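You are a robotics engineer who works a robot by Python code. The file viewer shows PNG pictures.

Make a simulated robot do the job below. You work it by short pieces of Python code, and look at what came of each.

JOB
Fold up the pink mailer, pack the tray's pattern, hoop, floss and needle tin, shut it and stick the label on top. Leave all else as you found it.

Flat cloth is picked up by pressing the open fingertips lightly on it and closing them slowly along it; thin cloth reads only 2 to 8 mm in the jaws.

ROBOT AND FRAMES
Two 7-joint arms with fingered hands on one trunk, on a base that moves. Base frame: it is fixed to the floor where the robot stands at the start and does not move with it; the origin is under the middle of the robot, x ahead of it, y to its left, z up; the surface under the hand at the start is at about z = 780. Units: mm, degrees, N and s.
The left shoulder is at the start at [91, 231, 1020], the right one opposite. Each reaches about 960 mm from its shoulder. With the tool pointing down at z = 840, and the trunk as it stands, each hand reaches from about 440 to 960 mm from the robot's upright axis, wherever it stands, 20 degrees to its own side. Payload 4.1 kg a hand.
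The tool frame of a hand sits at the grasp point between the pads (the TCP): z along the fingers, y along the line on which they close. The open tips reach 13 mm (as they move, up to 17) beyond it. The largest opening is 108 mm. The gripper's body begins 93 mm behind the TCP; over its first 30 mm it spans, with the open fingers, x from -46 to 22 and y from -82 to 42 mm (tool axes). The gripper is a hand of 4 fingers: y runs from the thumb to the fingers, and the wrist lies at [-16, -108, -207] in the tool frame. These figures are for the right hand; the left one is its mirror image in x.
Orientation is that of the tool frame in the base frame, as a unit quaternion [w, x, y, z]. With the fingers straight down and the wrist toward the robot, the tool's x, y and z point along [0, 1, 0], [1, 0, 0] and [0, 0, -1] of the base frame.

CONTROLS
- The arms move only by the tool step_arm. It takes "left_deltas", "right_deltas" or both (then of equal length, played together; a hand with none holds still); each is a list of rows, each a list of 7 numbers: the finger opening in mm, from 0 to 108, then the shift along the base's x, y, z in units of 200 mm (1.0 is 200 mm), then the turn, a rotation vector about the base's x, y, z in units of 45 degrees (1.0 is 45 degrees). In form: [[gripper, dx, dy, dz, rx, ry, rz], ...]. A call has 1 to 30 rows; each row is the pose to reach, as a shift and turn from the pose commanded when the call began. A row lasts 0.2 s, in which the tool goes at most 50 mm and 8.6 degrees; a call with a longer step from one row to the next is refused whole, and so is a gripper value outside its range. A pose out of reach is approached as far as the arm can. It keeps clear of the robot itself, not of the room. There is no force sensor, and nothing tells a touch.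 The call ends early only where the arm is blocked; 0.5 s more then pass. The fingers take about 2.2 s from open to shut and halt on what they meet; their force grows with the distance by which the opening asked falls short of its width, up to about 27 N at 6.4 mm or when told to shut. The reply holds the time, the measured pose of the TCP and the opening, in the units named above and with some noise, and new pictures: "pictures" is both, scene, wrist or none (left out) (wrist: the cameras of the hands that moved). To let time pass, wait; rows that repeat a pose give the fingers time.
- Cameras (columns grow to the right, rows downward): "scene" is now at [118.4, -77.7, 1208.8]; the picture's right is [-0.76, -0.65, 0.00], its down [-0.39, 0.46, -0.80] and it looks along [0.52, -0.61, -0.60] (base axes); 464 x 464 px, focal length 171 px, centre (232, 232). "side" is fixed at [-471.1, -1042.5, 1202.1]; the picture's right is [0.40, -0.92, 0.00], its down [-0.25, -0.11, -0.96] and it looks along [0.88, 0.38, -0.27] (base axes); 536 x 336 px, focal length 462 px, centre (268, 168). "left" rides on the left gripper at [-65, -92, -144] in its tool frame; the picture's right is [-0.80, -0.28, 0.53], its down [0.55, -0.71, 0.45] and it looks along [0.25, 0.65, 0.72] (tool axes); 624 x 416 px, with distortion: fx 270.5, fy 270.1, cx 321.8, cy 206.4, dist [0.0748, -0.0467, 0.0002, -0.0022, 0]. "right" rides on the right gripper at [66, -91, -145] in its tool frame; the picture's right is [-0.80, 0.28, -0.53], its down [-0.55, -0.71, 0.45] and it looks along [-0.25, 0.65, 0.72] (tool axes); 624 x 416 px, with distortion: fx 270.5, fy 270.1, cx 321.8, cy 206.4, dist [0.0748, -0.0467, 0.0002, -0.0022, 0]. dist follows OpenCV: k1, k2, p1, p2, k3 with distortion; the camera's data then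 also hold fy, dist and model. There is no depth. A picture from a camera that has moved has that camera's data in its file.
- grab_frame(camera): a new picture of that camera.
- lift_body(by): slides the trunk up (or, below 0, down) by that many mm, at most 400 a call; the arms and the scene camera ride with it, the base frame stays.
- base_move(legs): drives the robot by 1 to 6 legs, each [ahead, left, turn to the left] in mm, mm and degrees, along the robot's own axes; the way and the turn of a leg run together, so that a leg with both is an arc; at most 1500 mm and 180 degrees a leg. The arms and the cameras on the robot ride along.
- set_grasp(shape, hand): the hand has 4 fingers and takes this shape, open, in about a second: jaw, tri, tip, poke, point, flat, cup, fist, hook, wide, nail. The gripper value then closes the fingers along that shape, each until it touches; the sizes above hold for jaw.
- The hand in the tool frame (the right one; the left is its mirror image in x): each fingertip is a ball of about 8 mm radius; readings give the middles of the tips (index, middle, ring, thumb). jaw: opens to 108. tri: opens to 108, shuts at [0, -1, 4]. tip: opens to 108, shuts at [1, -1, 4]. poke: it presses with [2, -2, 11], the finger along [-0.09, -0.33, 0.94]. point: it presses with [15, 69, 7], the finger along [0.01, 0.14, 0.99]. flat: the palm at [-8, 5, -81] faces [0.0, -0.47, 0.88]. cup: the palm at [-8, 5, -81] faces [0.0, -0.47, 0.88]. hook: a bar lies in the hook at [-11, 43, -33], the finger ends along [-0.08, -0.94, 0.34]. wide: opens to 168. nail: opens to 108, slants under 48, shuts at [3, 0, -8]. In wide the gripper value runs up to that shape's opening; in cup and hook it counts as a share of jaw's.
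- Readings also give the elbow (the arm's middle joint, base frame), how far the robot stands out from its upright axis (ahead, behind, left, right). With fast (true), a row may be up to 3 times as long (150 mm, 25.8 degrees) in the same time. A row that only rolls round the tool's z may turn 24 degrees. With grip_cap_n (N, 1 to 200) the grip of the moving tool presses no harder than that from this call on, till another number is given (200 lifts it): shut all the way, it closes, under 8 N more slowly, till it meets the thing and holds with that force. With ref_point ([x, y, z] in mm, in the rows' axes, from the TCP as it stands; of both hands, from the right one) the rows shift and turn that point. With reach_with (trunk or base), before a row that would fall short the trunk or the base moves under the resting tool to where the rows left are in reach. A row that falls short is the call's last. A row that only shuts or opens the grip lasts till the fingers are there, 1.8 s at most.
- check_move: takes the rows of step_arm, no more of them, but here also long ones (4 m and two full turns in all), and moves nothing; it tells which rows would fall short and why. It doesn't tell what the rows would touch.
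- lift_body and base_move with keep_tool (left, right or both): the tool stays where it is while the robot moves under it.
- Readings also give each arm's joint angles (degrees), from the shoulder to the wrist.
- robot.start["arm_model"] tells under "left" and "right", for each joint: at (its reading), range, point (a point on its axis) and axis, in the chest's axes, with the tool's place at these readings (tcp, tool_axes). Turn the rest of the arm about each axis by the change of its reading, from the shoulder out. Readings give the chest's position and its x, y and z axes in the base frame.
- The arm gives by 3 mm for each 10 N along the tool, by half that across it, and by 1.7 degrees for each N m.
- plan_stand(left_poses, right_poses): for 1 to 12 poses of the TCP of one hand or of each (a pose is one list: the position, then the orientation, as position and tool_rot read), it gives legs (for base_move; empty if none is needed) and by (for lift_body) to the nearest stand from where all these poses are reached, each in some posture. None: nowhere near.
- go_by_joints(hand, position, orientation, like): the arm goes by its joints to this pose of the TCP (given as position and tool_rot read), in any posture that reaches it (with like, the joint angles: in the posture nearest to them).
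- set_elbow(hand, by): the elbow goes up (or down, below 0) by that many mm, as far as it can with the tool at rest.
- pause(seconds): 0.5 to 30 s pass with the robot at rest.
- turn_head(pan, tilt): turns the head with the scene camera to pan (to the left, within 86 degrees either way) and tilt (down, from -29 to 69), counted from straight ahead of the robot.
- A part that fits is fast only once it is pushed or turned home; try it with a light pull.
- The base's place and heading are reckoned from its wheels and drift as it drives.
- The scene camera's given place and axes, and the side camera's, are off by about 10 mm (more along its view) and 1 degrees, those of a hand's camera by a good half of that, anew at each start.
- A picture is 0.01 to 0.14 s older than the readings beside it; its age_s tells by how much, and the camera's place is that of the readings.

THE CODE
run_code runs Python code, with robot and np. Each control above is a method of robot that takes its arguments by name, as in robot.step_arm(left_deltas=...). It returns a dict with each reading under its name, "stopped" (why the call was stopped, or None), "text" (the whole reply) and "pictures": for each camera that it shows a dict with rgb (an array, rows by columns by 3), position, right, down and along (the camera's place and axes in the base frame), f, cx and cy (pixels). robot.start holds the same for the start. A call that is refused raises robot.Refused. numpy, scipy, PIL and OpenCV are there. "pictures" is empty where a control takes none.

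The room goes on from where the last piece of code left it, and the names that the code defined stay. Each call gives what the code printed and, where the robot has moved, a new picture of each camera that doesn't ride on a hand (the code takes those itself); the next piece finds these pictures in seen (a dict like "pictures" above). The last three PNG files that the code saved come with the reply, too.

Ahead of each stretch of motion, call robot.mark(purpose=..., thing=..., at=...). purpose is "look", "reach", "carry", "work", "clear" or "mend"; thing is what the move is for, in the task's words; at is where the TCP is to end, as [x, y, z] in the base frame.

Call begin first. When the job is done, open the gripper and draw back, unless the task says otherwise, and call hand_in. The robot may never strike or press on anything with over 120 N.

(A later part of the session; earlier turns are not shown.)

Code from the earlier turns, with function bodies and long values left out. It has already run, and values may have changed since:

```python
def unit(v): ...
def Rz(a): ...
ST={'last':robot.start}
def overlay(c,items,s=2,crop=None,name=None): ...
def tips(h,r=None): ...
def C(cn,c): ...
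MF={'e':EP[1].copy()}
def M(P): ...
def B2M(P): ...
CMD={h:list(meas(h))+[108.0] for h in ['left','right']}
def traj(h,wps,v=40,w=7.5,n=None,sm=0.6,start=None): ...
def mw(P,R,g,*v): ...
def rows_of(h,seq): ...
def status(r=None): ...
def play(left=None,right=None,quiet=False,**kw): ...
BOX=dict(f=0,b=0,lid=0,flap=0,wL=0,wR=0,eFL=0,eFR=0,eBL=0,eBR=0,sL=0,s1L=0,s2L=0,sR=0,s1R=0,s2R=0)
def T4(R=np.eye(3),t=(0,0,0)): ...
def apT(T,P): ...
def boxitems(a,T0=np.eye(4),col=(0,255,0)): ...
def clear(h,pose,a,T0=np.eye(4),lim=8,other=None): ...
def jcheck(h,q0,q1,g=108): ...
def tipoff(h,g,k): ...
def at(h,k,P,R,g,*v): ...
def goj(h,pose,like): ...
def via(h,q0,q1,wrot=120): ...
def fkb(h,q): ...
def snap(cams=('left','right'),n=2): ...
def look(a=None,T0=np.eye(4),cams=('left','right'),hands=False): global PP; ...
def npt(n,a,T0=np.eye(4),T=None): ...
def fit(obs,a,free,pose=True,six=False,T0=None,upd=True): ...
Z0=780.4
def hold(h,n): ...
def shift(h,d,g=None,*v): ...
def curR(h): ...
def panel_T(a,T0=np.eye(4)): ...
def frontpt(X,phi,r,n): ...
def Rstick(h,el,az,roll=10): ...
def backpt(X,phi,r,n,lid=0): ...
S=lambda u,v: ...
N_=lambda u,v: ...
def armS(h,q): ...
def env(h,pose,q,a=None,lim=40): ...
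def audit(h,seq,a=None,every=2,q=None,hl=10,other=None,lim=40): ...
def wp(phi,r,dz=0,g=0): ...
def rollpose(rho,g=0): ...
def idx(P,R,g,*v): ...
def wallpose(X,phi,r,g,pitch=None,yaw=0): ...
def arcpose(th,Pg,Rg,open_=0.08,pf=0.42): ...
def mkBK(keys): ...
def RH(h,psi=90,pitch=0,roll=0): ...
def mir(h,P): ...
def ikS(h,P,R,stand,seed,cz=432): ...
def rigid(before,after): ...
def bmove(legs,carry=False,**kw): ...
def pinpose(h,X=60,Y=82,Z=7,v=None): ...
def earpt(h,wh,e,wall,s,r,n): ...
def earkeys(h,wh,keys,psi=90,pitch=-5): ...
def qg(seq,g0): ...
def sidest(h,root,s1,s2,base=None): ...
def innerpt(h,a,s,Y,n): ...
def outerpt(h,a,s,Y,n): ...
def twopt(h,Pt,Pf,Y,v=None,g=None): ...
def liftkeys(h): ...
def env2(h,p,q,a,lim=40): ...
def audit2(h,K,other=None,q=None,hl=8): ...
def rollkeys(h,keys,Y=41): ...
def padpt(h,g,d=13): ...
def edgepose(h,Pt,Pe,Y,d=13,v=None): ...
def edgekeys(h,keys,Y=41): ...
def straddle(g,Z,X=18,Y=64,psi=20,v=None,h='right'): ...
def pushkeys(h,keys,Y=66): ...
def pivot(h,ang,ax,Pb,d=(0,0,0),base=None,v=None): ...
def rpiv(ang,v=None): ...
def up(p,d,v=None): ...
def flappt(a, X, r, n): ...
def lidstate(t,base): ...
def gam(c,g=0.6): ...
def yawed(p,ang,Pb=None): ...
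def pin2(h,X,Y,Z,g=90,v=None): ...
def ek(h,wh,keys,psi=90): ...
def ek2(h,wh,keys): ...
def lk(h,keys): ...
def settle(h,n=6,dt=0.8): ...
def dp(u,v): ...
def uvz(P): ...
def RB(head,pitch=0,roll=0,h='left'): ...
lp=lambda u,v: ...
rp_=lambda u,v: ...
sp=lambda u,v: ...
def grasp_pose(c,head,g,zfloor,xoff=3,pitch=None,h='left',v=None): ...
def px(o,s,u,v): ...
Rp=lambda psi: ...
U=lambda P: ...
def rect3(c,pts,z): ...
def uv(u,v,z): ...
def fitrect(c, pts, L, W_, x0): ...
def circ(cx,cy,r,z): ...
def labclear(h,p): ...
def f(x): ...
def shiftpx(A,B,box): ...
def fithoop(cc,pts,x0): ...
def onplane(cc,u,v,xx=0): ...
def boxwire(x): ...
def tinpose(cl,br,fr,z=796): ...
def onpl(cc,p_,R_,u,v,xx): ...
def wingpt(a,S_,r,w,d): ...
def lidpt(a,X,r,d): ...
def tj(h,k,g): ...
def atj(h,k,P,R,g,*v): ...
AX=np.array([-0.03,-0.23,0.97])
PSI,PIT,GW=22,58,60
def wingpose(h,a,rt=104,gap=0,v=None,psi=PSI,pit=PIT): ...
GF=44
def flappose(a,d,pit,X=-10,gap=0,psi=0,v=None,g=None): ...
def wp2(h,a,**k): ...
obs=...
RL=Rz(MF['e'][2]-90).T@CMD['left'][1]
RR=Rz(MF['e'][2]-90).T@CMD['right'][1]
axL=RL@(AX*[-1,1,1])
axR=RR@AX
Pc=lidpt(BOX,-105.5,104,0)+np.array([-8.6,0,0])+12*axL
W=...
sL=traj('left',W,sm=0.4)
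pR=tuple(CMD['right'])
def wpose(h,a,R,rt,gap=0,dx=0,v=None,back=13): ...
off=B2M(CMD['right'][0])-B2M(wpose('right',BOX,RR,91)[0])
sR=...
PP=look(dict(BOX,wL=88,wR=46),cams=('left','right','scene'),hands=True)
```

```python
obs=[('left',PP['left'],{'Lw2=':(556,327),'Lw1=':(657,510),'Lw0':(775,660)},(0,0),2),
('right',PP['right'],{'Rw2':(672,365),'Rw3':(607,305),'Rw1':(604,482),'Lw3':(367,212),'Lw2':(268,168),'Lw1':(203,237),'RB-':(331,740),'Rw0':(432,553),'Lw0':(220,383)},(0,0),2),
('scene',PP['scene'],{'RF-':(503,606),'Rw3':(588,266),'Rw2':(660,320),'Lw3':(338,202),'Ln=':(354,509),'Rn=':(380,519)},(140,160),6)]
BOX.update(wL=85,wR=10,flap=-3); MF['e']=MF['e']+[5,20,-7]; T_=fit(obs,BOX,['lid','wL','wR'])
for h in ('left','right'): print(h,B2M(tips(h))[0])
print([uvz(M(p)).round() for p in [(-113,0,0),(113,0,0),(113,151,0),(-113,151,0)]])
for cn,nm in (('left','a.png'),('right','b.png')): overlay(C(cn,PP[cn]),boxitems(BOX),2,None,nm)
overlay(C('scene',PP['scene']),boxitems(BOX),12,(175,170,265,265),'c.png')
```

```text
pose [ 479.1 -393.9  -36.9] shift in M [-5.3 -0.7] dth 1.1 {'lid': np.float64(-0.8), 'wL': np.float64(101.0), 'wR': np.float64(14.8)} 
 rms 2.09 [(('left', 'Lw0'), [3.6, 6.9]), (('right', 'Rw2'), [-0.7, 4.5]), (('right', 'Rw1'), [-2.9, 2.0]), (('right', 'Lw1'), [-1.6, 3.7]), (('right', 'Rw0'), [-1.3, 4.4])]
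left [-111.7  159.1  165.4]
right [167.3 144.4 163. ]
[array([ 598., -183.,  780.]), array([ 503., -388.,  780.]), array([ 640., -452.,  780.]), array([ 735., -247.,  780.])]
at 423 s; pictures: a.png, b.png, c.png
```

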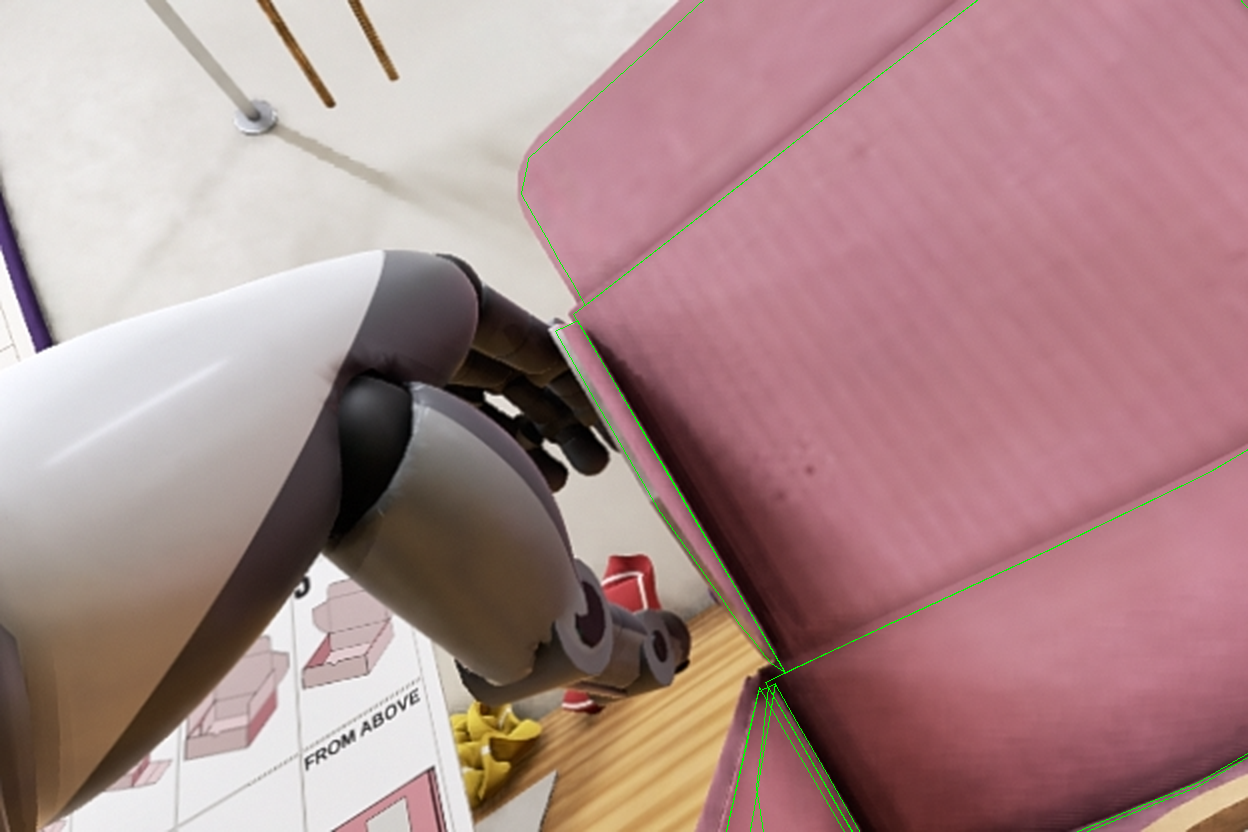

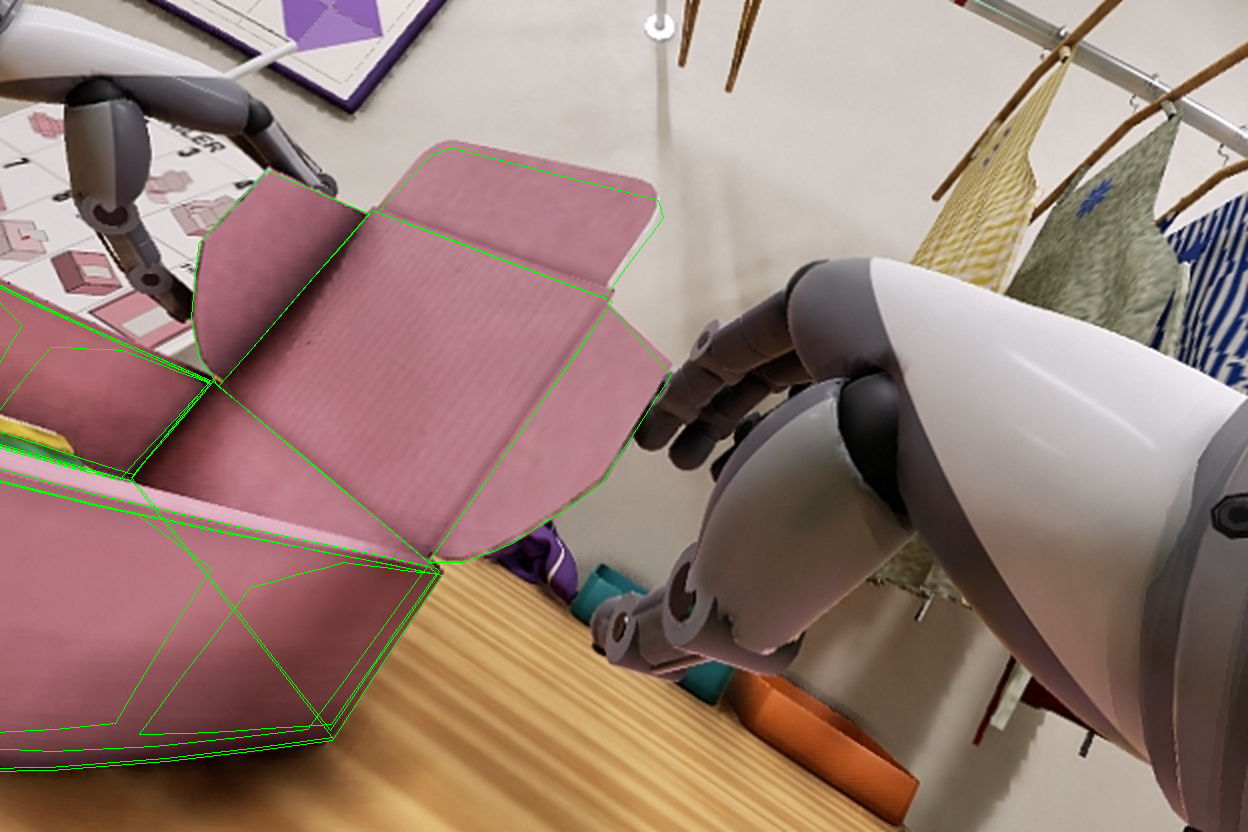

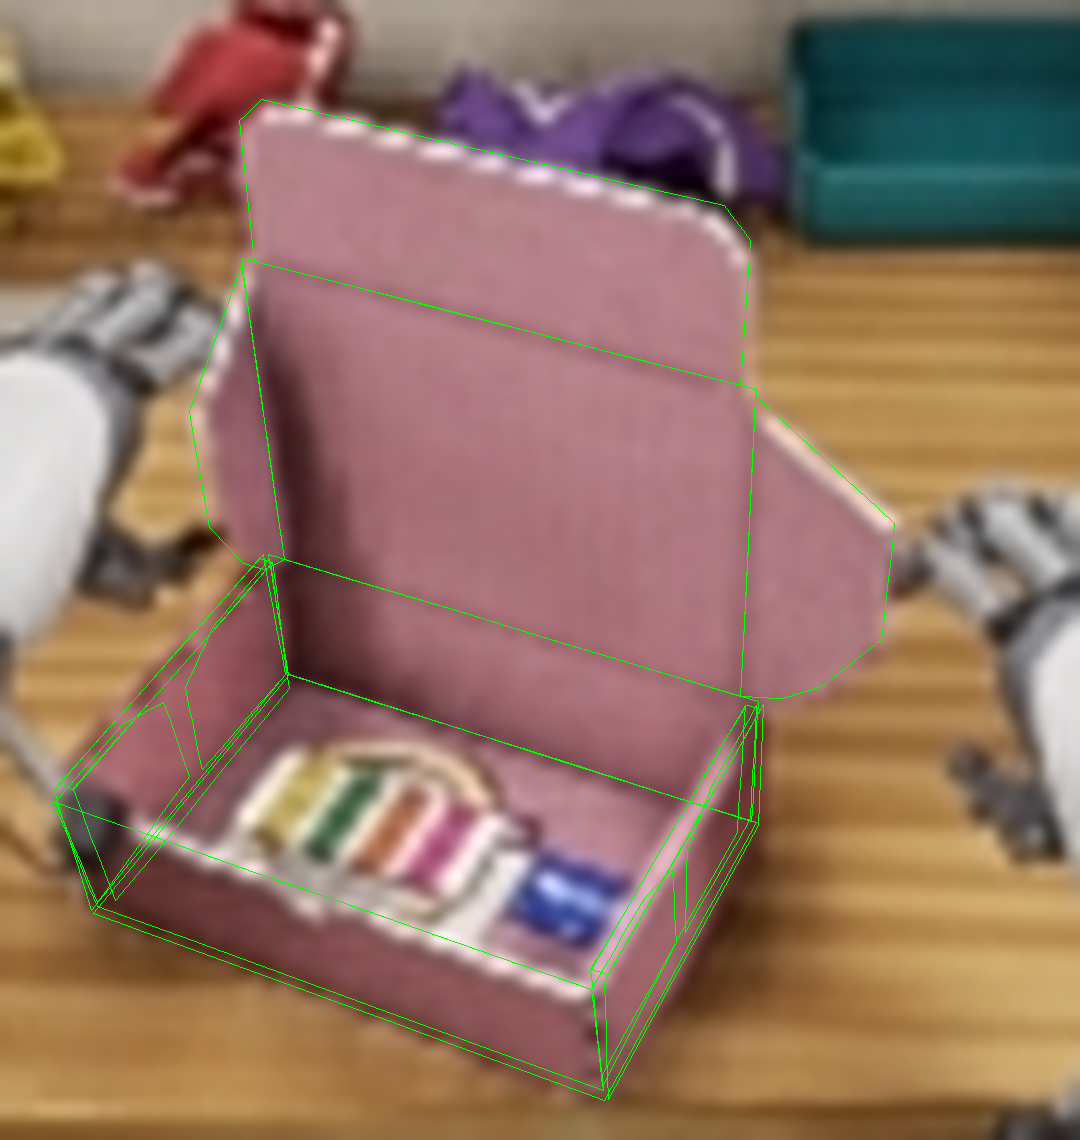

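```python
BOX.update(flap=2)
def ctip(h): return CMD[h][0]+CMD[h][1]@tj(h,'index',GW)
def Tof(e): return T4(Rz(e[2]-90),(e[0],e[1],Z0))
def rot_about(e,Pm,d,sh=(0,0)):
    Pw=apT(Tof(e),np.array([Pm[0],Pm[1],0.])); o=Rz(d)@(np.array([e[0],e[1],Z0])-Pw)+Pw
    return np.array([o[0]+sh[0],o[1]+sh[1],e[2]+d])
def tippose(h,Pw,Rw=None):
    Rw=CMD[h][1] if Rw is None else Rw
    return (Pw-Rw@tj(h,'index',GW),Rw,GW)
e0=MF['e'].copy(); print(apT(Tof(e0),np.array([10.,20,30])),M((10,20,30)))
Lc,Rc=B2M(ctip('left')),B2M(ctip('right')); print(Lc,Rc)
E=lambda p:wingpt(dict(BOX,wR=p),'R',100,61,0)
sL=[];sR=[]
for p,d in [(19,0.7),(23,1.6),(27,2.6),(31,3.8),(35,5),(39,6.2),(42,7)]:
    e=rot_about(e0,(60,100),d); T=Tof(e)
    sL.append(tippose('left',apT(T,Lc))); sR.append(tippose('right',apT(T,Rc+E(p)-E(15))))
robot.mark(purpose='work',thing='fold in the right wing of the mailer lid',at=sR[-1][0].round().tolist())
play(left=sL,right=sR); MF['e']=e
for h in ('left','right'): print(h,B2M(tips(h))[0],ST['last'][h+'_fingertips'][0])
PP=look(dict(BOX,wL=94,wR=50),cams=('left','right','scene'),hands=True)
```

```text
[ 489.1 -413.9  810.4] [ 489.1 -413.9  810.4]
[-105.6  159.5  167.1] [159.8 143.5 163.6]
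left M [-121.4  115.   136.1] err [-1.2 -0.2 -0.9] rot 0.6 gap 59.8 q [54, 55, -85, 76, -79, -40, 163] elb [-221. -390.  323.]
right M [168.  118.4 134.6] err [1.5 0.3 0.1] rot 0.3 gap 60.3 q [5, -2, -18, 109, 6, -19, -5] elb [ 513. -315.   57.]
left [-106.5  158.8  165.5] [-9.6, 37.0, 3.9]
right [148.3 119.7 163.6] [7.9, 37.6, 5.3]
at 424 s; pictures: scene, side, a.png, b.png, c.png
```

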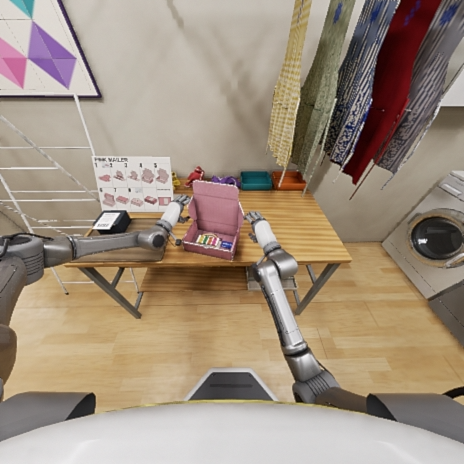

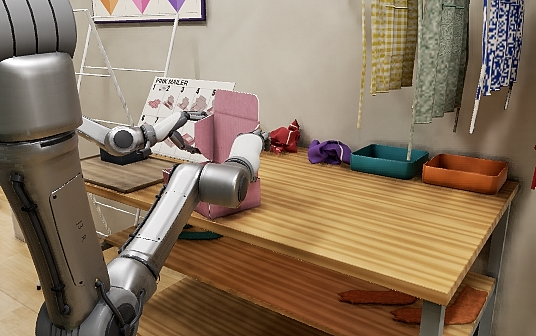

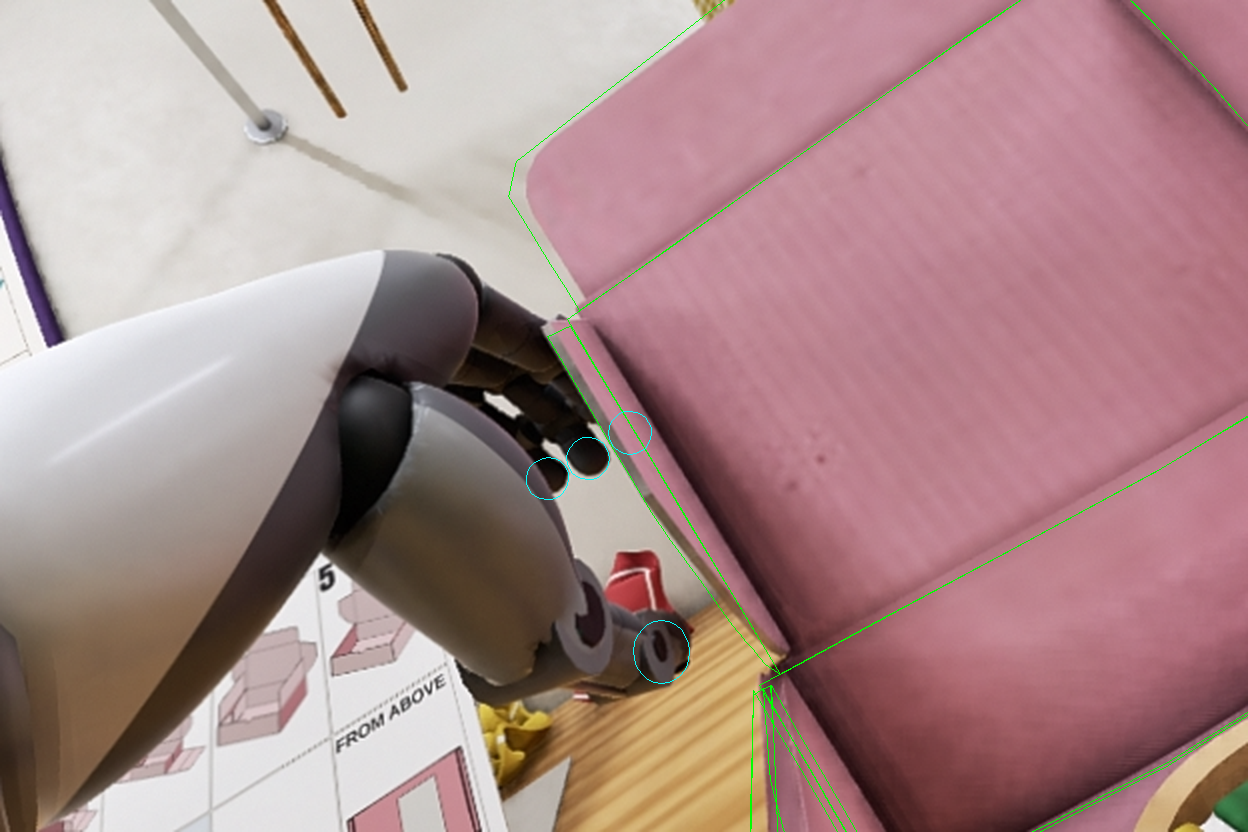

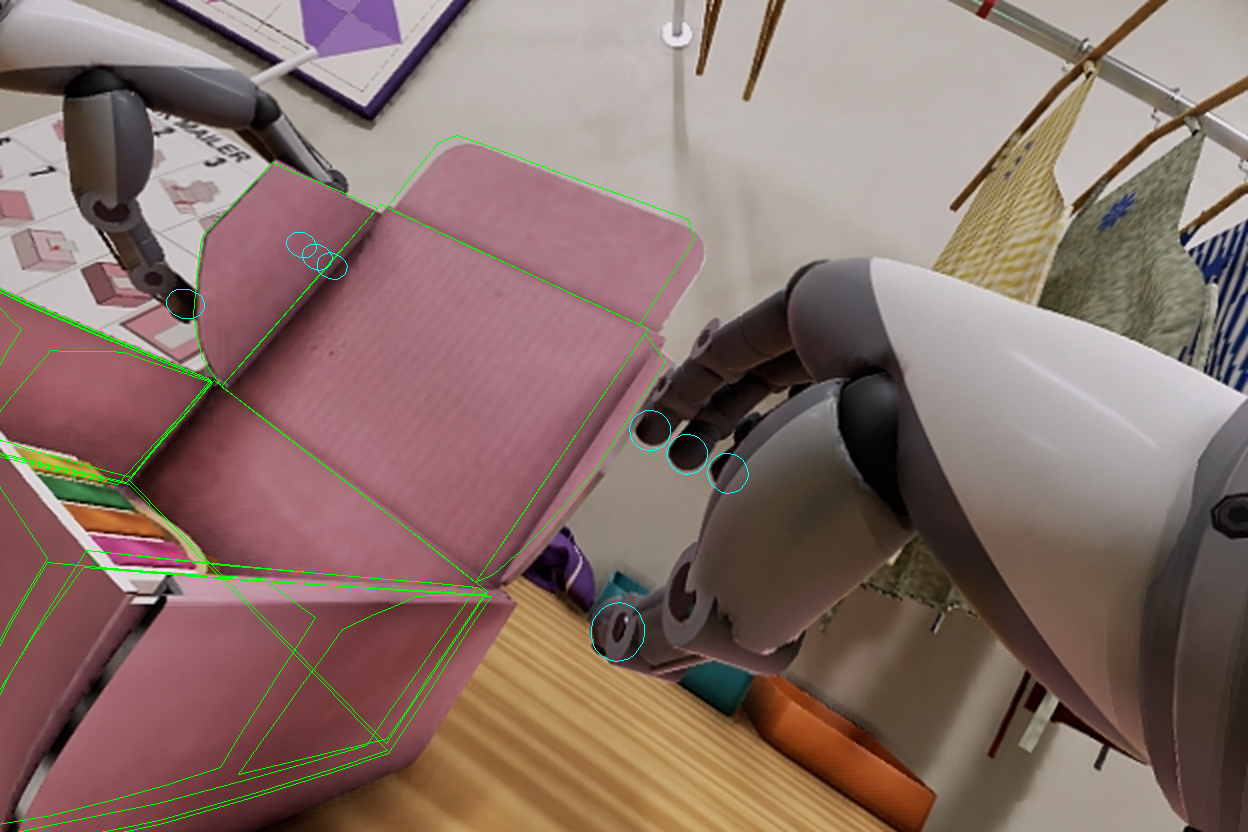

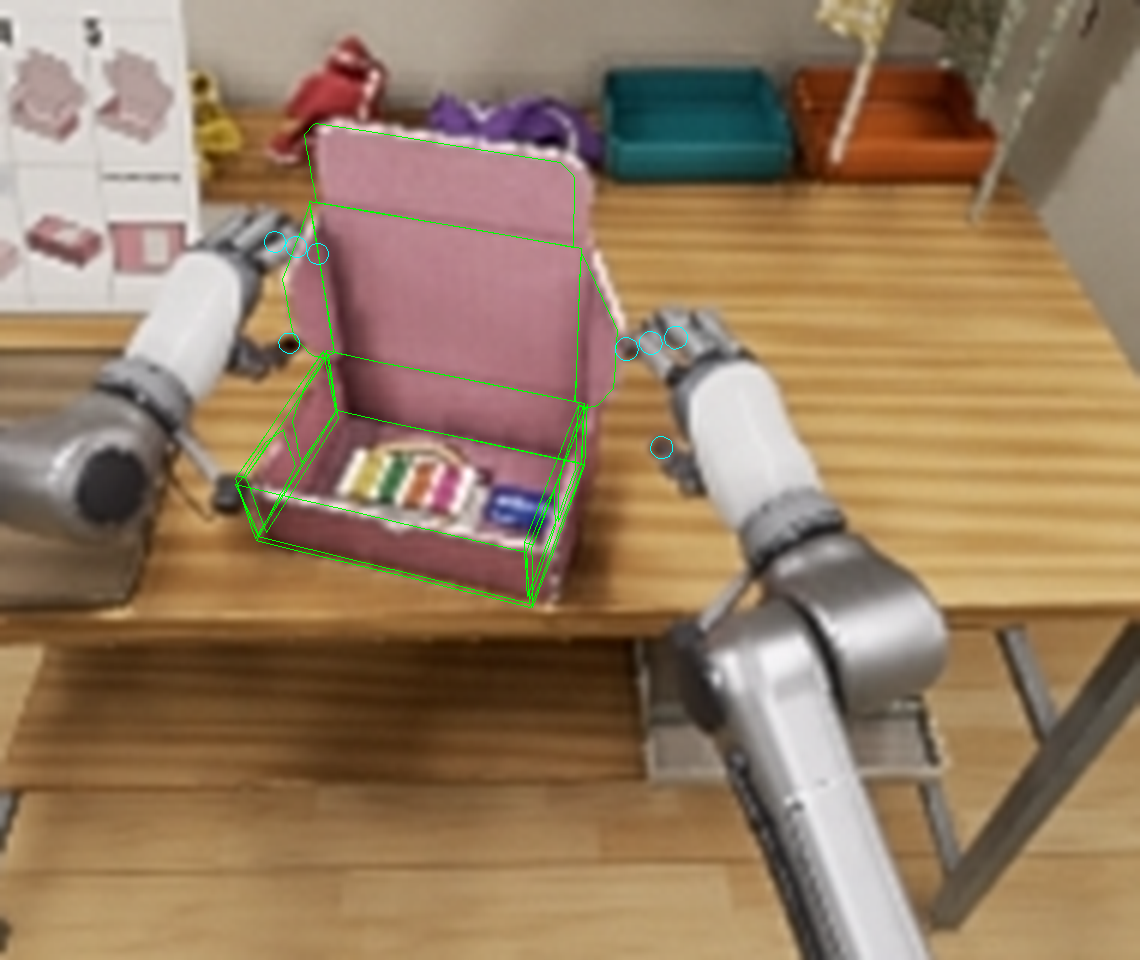

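```python
obs=[('left',PP['left'],{'Lw2=':(550,322),'Lw1=':(648,497),'Lw3':(592,322)},(0,0),2),
('right',PP['right'],{'Rw2':(668,350),'Rw1':(603,475),'Lw3':(376,209),'Lw2':(275,163),'Lw1':(206,236),'RB-':(412,765),'Rw0':(503,585),'Lw0':(222,383),'RoF-':(170,600)},(0,0),2),
('scene',PP['scene'],{'RF-':(553,601),'Rw3':(590,250),'Rw2':(628,328),'Lw3':(322,212),'Ln=':(384,518),'Rn=':(413,524)},(140,160),6)]
BOX.update(wL=90,wR=58); fit(obs,BOX,['lid','wL','wR'])
for h in ('left','right'): print(h,B2M(tips(h))[0],B2M(ctip(h)))
e0=MF['e'].copy(); e1=np.array([447.,-505.,-14.5])
Lc,Rc=B2M(ctip('left')),B2M(ctip('right'))
sL=[];sR=[]; N=11
for i in range(1,N+1):
    t=0.5-0.5*np.cos(np.pi*i/N); cen0=apT(Tof(e0),np.array([0,75,0.])); cen1=apT(Tof(e1),np.array([0,75,0.]))
    hd=e0[2]+(e1[2]-e0[2])*t; cen=cen0+(cen1-cen0)*t; o=cen-Rz(hd-90)@np.array([0,75,0.]); e=np.array([o[0],o[1],hd]); T=Tof(e)
    sL.append(tippose('left',apT(T,Lc))); sR.append(tippose('right',apT(T,Rc)))
print(robot.check_move(left_deltas=rows_of('left',sL),right_deltas=rows_of('right',sR))['text'][:60])
robot.mark(purpose='mend',thing='slide the mailer back square',at=sR[-1][0].round().tolist())
play(left=sL,right=sR); MF['e']=e1.copy()
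for h in ('left','right'): print(h,B2M(tips(h))[0],ST['last'][h+'_fingertips'][0])
PP=look(dict(BOX,wL=76),cams=('left','right','scene'),hands=True)
```

```text
pose [ 460.1 -413.3  -27.3] shift in M [14.6  1.3] dth 2.7 {'lid': np.float64(-3.1), 'wL': np.float64(86.2), 'wR': np.float64(60.3)} 
 rms 2.24 [(('right', 'Rw2'), [1.6, 7.1]), (('right', 'Rw1'), [-2.9, -0.6]), (('right', 'Lw3'), [4.1, 2.5]), (('right', 'Rw0'), [-3.6, 3.7]), (('right', 'RoF-'), [-0.1, 4.9])]
left [-113.6  162.9  165.5] [-112.8  163.5  167.1]
right [139.  112.  163.6] [137.3 110.7 164.6]
every row is in reach
left fingertips at the last pose, as n
left M [-71.4 143.1 137.5] err [-0.3 -0.   0.5] rot 0.7 gap 59.6 q [52, 50, -82, 80, -72, -42, 151] elb [-294. -331.  301.]
right M [220.6 155.2 136. ] err [3.  0.8 1.5] rot 0.3 gap 60.1 q [10, 10, -15, 104, 14, -16, -1] elb [ 491. -333.   65.]
left [-113.   163.   166.9] [-9.6, 37.0, 3.9]
right [140.6 111.3 166.6] [8.5, 38.6, 4.0]
at 427 s; pictures: scene, side, a.png, b.png, c.png
```

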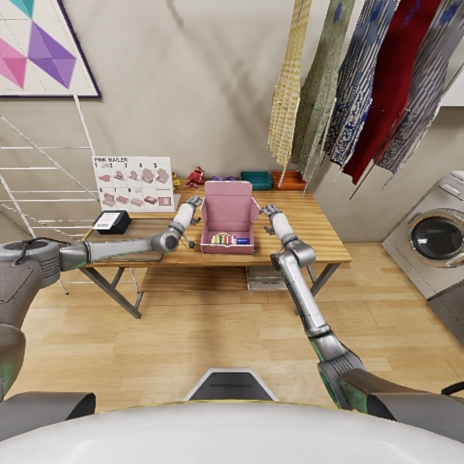

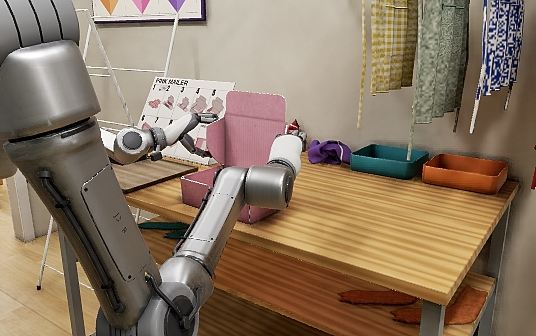

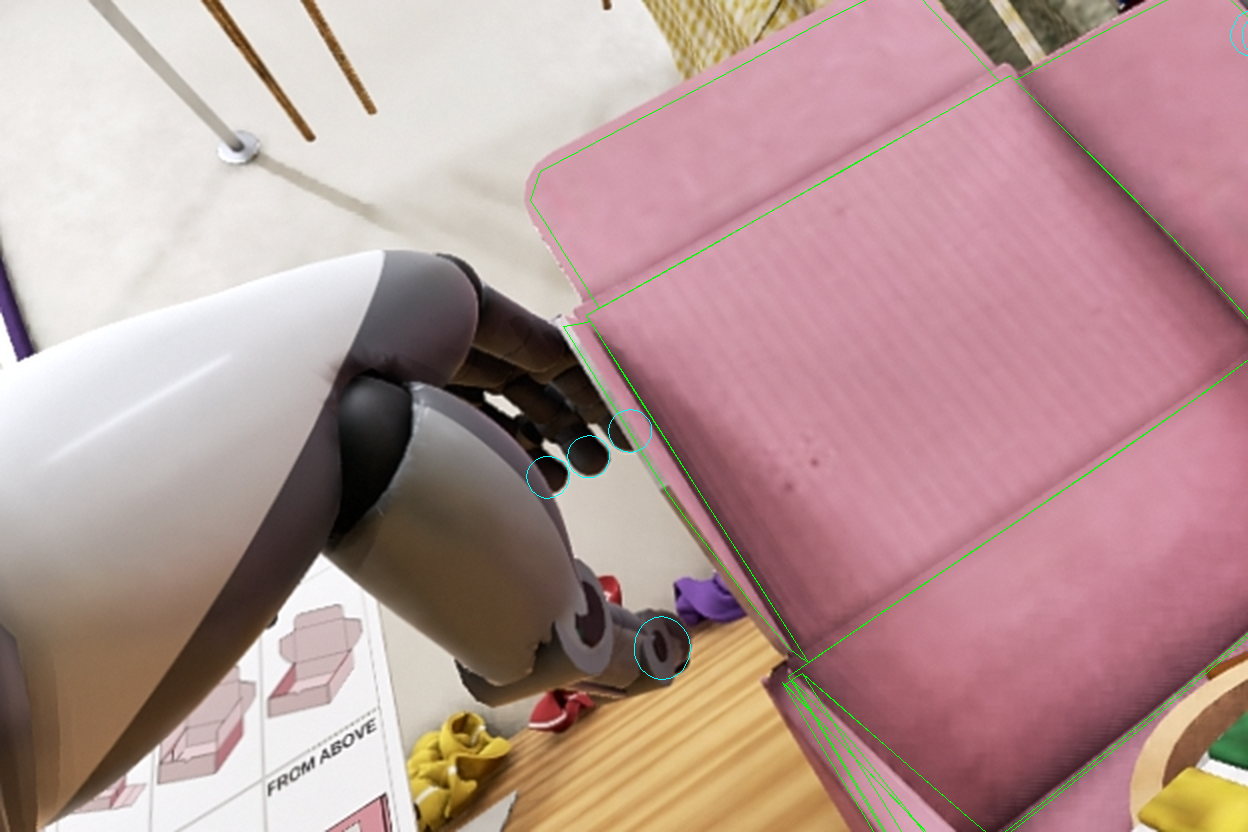

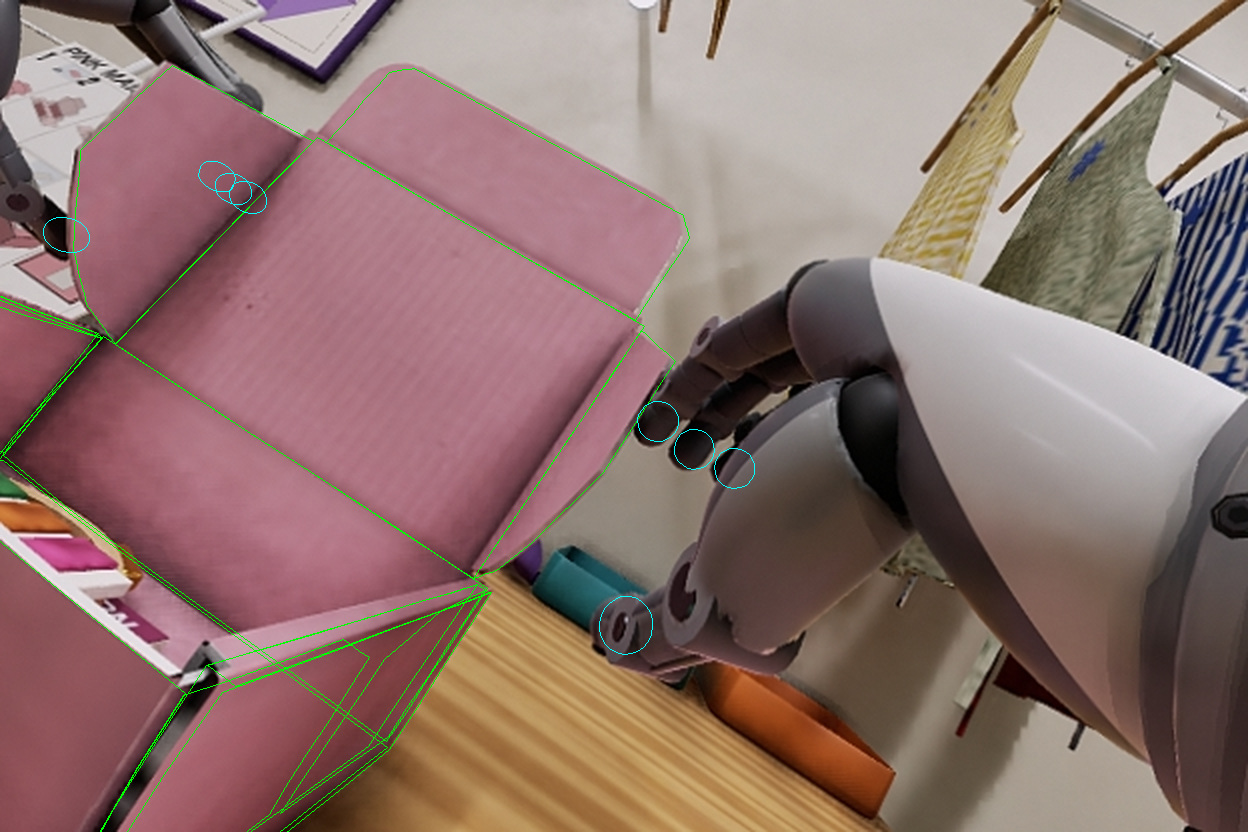

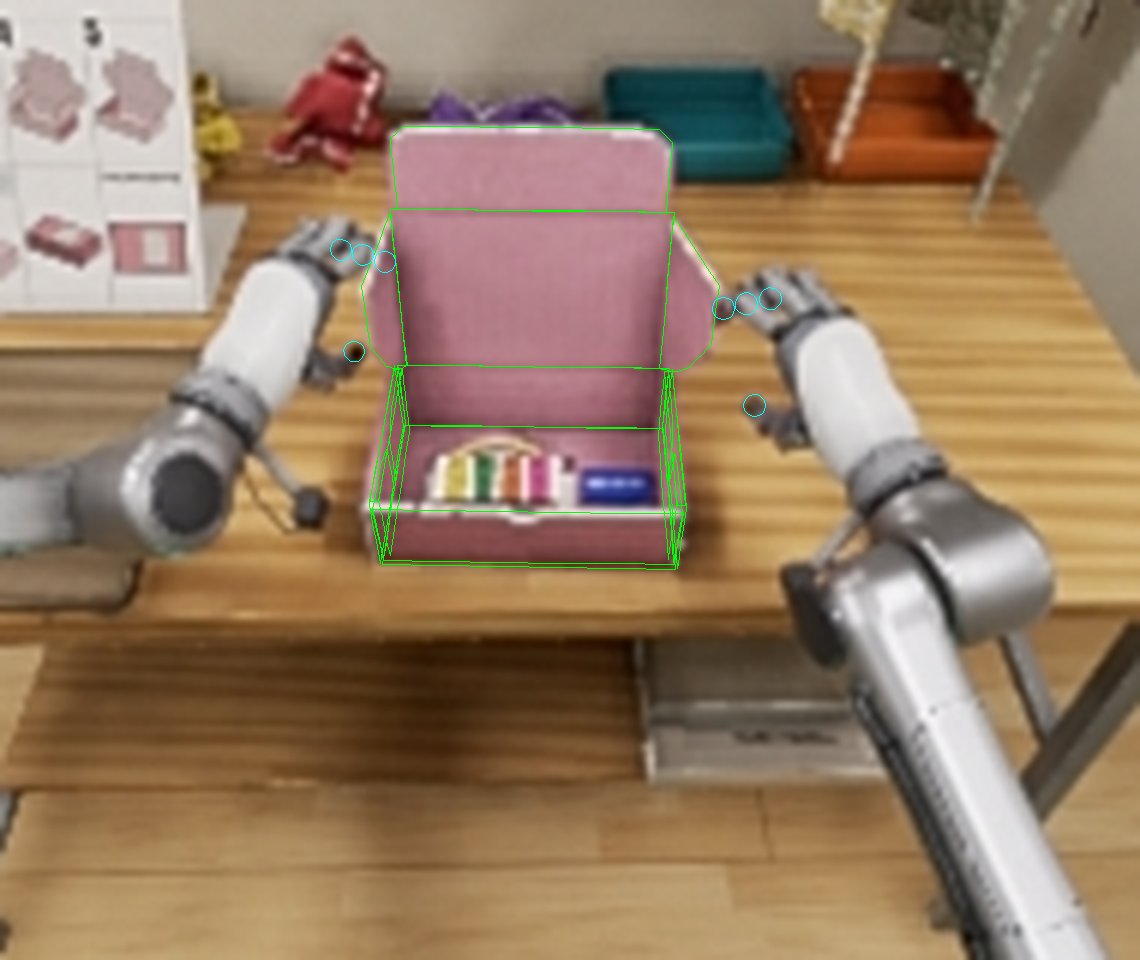

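```python
obs=[('left',PP['left'],{'Lw2=':(560,316),'Lw1=':(665,488),'Rw3':(1020,74),'Lw0':(790,650)},(0,0),2),
('right',PP['right'],{'Rw2':(670,364),'Rw1':(603,474),'Rw3':(633,326),'Lw3':(305,138),'Lw2':(168,63),'Lw1':(78,148),'RB-':(392,752),'Rw0':(476,574),'Lw0':(110,340)},(0,0),2),
('scene',PP['scene'],{'RF-':(680,566),'LF-':(377,564),'Rw2':(717,285),'Ln=':(509,513),'Rn=':(538,514)},(140,160),6)]
BOX.update(wL=78,wR=60); fit(obs,BOX,['lid','wL','wR'])
BOX.update(flap=4)
Rc=B2M(ctip('right')); Lc=B2M(ctip('left')); w0=BOX['wR']; E=lambda p:wingpt(dict(BOX,wR=p),'R',100,61,0)
aR=[tippose('right',M(Rc+E(p)-E(w0)+[d,0,0])) for p,d in [(54,1),(45,2.5),(35,4),(25,6),(20,10)]]
aL=[tippose('left',M(Lc+[d,0,0])) for d in (0,-1,-4,-9,-16)]
AR=dict(BOX,wL=64,wR=25)
RBk=RH('right',3,66); GB=100
def backpose(r,gap,v=None): return atj('right','middle',lidpt(AR,0,r,-(1.8+9+gap)),RBk,GB,*([v] if v else []))
def pushpose(a,d,gap,pit,v=None): return atj('left','thumb',flappt(a,0,d,9+gap),RH('left',0,pit),60,*([v] if v else []))
bR=traj('right',[atj('right','index',(185,95,180),RH('right',20,59),70,24),atj('right','index',(120,75,200),RH('right',14,62),GB,36),up(backpose(136,5),(14,-30,0),34),backpose(136,5,14)],sm=0.7,start=aR[-1])
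pp=pushpose(AR,50,7,-6)
bL=traj('left',[mw((-165,175,200),RH('left',14,32),60,30),mw((-140,212,262),RH('left',5,4),60,34),up(pp,(-25,10,2),36),pp+(14,)],sm=0.7,start=aL[-1])
n=max(len(bL),len(bR)); print(len(bL),len(bR))
bR=traj('right',[atj('right','index',(185,95,180),RH('right',20,59),70,24),atj('right','index',(120,75,200),RH('right',14,62),GB,36),up(backpose(136,5),(14,-30,0),34),backpose(136,5,14)],sm=0.7,start=aR[-1],n=n)
bR=[(p,R_,GB) for p,R_,g in bR]
audit2('left',[(s,AR) for s in bL[::2]+[bL[-1]]],hl=10); audit2('right',[(s,AR) for s in bR[::2]+[bR[-1]]],hl=10)
for al in (30,55,65,72): print(al,{str(k):v for k,v in clear('right',backpose(133,0),dict(AR,flap=al),lim=6,other=pushpose(dict(AR,flap=al),50,0,4)).items()})
print(robot.check_move(left_deltas=rows_of('left',aL+bL),right_deltas=rows_of('right',aR+bR))['text'][:100])
```

```text
pose [ 446.9 -503.   -14.6] shift in M [-1.9 -0.6] dth -0.1 {'lid': np.float64(-2.6), 'wL': np.float64(76.9), 'wR': np.float64(57.6)} 
 rms 2.49 [(('left', 'Lw2='), [0.7, 5.6]), (('left', 'Lw1='), [1.0, 5.0]), (('left', 'Lw0'), [5.9, 8.2]), (('right', 'Rw3'), [3.3, 1.6]), (('right', 'RB-'), [-5.0, -2.1])]
15 13
[-147.  149.  145.] 60 [47, 51, -71, 81, -72, -32, 145]  {} {}
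[-157.  163.  175.] 60 [50, 53, -70, 91, -30, -30, 108]  {} {}
[-161.  179.  207.] 60 [66, 56, -82, 96, 5, -38, 91]  {} {}
[-150.  197.  236.] 60 [80, 53, -88, 93, 38, -45, 77]  {} {}
[-125.  212.  260.] 60 [89, 45, -88, 82, 62, -53, 64]  {} {}
[-63. 221. 264.] 60 [91, 34, -85, 69, 70, -61, 59]  {} {}
[-13. 222. 264.] 60 [92, 25, -82, 58, 73, -66, 57]  {} {}
[  4. 217. 263.] 60 [92, 23, -81, 58, 71, -67, 58]  {} {'flap/thumb': 7.2}
[  4. 217. 263.] 60 [92, 23, -80, 58, 70, -68, 58]  {} {'flap/thumb': 7.2}
[192. 115. 134.] 100 [13, 15, -14, 100, 18, -13, 0]  {} {'wR/index': 6.0}
[196.  84. 143.] 100 [8, 13, -13, 107, 14, -15, 1]  {} {}
[169.  61. 148.] 100 [5, 4, -13, 110, 5, -15, 1]  {} {}
[125.  53. 151.] 100 [3, -7, -14, 108, -8, -13, 1]  {} {}
[ 71.  68. 154.] 100 [4, -21, -10, 99, -21, -6, 0] ERR 2 {} {}
[ 20.  85. 156.] 100 [8, -21, -4, 93, -20, 0, -14] ERR 169 {} {}
[ -2. 105. 157.] 100 [12, -21, 0, 91, -12, 1, -27] ERR 234 {} {}
[ -9. 118. 157.] 100 [15, -21, 3, 90, -6, 1, -33] ERR 250 {} {'lid/index': 6.7, 'lid/middle': 5.5, 'lid/ring': 8.5, 'flap/index': 8.9, 'flap/middle': 7.2, 'flap/ring': 9.5}
[ -9. 118. 157.] 100 [15, -21, 3, 90, -4, 0, -36] ERR 249 {} {'lid/index': 6.7, 'lid/middle': 5.5, 'lid/ring': 8.5, 'flap/index': 8.9, 'flap/middle': 7.2, 'flap/ring': 9.5}
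30 {'lid/index': 1.7, 'lid/middle': 0.5, 'lid/ring': 3.5, 'flap/middle': 4.9}
55 {'lid/index': 1.7, 'lid/middle': 0.5, 'lid/ring': 3.5, 'flap/middle': 4.8, 'flap/ring': 5.7}
65 {'lid/index': 1.7, 'lid/middle': 0.5, 'lid/ring': 3.5, 'flap/middle': 4.3, 'flap/ring': 4.2, 'OTHER/middle': -0.7, 'OTHER/ring': 3.6}
72 {'lid/index': 1.7, 'lid/middle': 0.5, 'lid/ring': 3.5, 'flap/index': 5.5, 'flap/middle': 3.7, 'flap/ring': 1.3, 'OTHER/index': 2.2, 'OTHER/middle': -6.5, 'OTHER/ring': -0.7}
every row is in reach
left fingertips at the last pose, as now bent (base frame): [[688.0, -579.0, 1
at 427 s; pictures: scene, side
```

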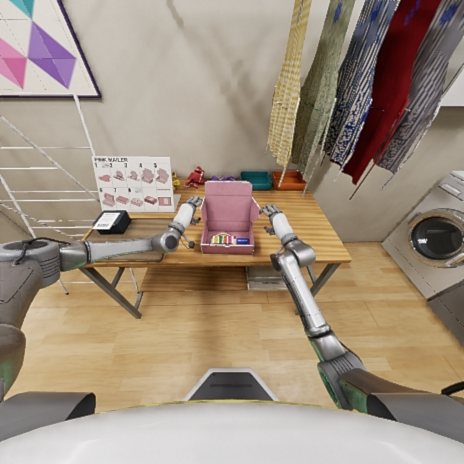

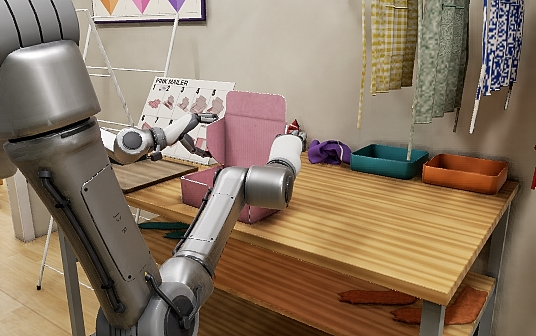

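```python
import inspect
print(GW,GF,GB,PSI,PIT,AX)
look(BOX,cams=('left','right','side')); status()
```

```text
60 44 100 22 58 [-0.  -0.2  1. ]
left M [-128.4  145.3  137.5] err [-0.3  0.1  0.5] rot 0.7 gap 59.6 q [52, 50, -82, 80, -72, -42, 151] elb [-449. -269.  301.]
right M [159.1  93.2 136. ] err [3.1 0.1 1.5] rot 0.3 gap 60.1 q [10, 10, -15, 104, 14, -16, -1] elb [ 316. -443.   65.]
at 427 s; pictures: a.png, b.png, c.png
```

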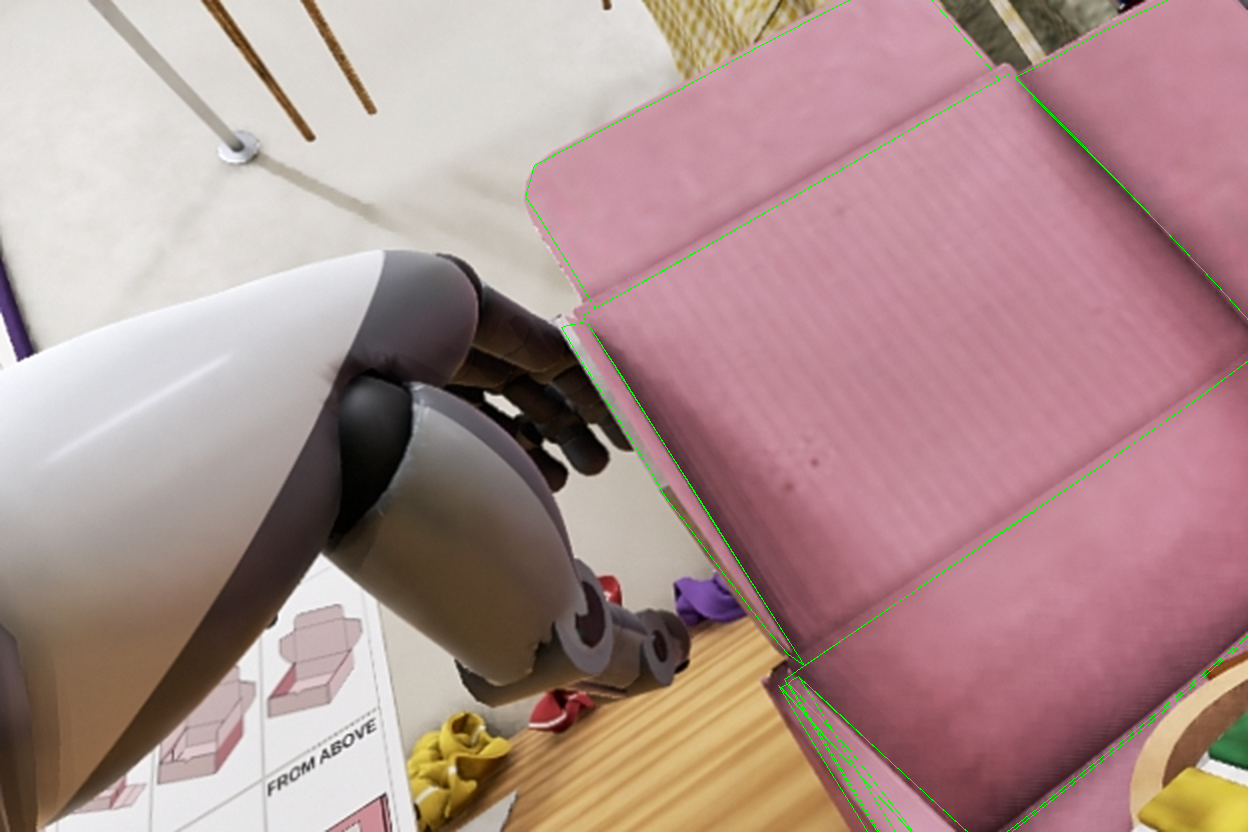

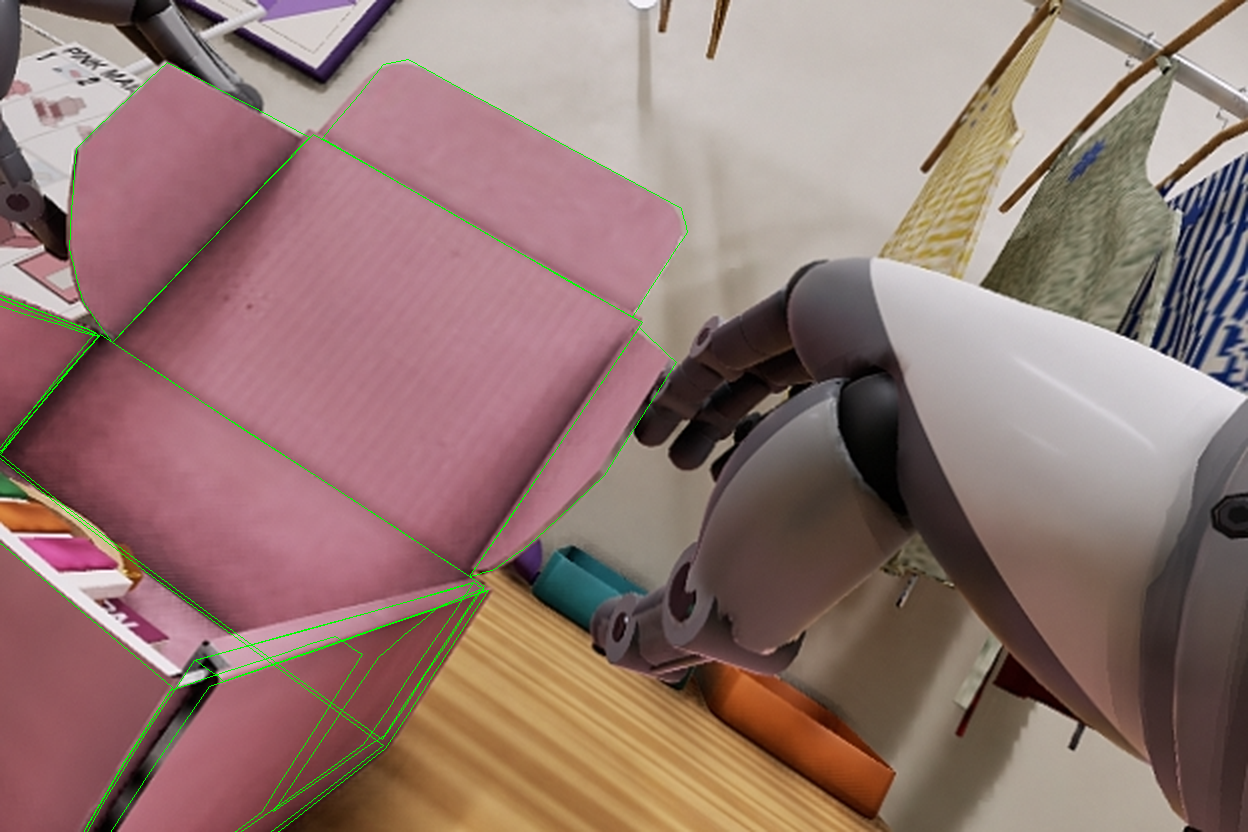

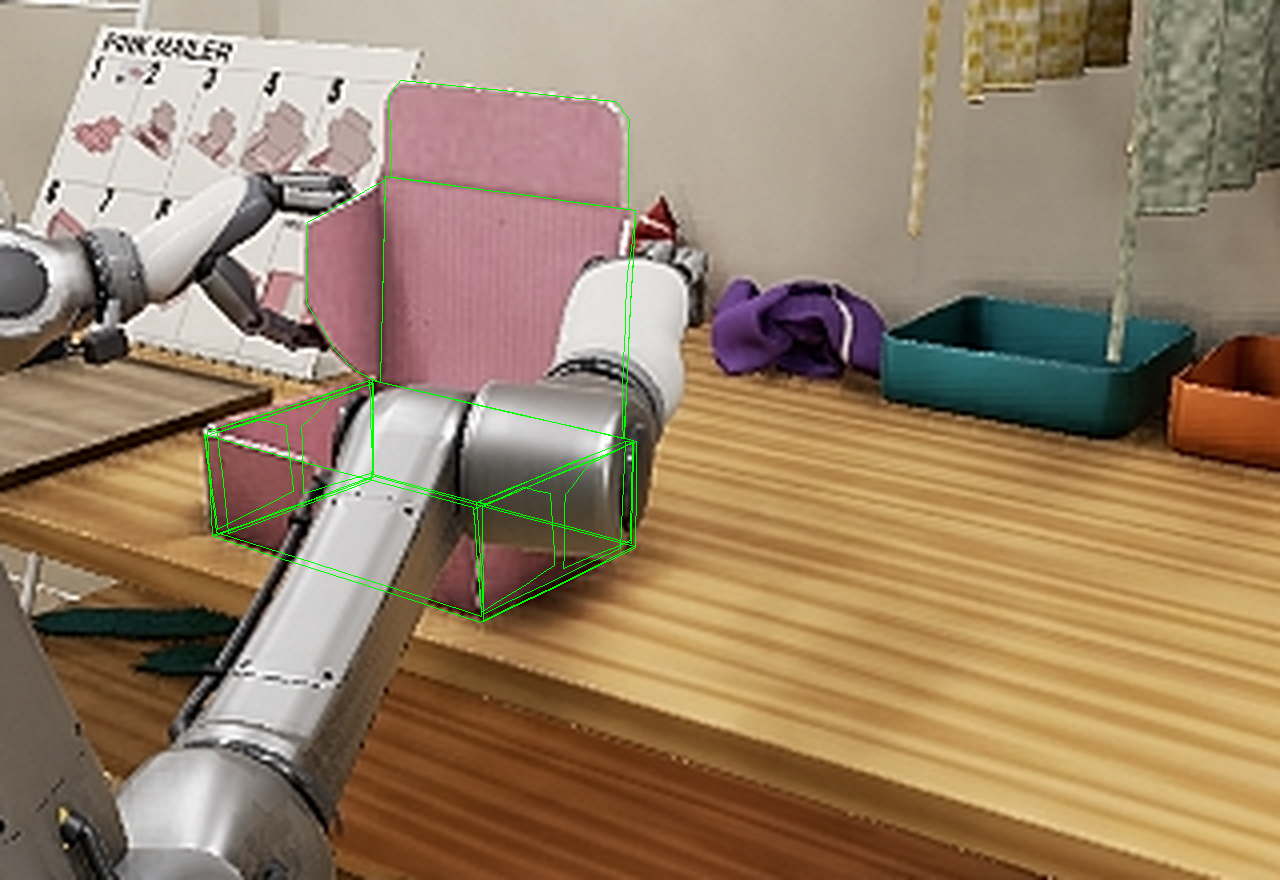

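```python
print(RBk.round(2), [ (k,tj('right',k,100).round(1)) for k in ['index','middle','ring','thumb']])
def backpose(r,gap,X=0,v=None,R=None): return atj('right','middle',lidpt(AR,X,r,-(1.8+9+gap)),RBk if R is None else R,GB,*([v] if v else []))
def pushpose(a,d,gap,pit,X=0,v=None): return atj('left','thumb',flappt(a,X,d,9+gap),RH('left',0,pit),60,*([v] if v else []))
for s,nm in [(aL,'aL'),(aR,'aR'),(bL,'bL'),(bR,'bR')]:
    print(nm,[ (B2M(p[0]).round().astype(int).tolist(),round(p[2])) for p in s])
for X in [0,25,45]:
    print('X',X)
    q=audit2('right',[(p,AR) for p in aR[-1:]+bR[2:8:2]]+[(backpose(136,5,X),AR)],other=pushpose(AR,50,7,-6,X))
    q=audit2('left',[(p,AR) for p in aL[-1:]+bL[2:12:2]]+[(pushpose(AR,50,7,-6,X),AR)],other=backpose(136,5,X))
```

```text
Traceback (most recent call last):
  File "code253", line 1, in <module>
    print(RBk.round(2), [ (k,tj('right',k,100).round(1)) for k in ['index','middle','ring','thumb']])
                             ~~^^^^^^^^^^^^^^^
  File "code234", line 8, in tj
    t=TIPJ[k](g).copy()
      ~~~~^^^
KeyError: 'ring'
at 427 s; pictures: none, as the robot has not moved
```

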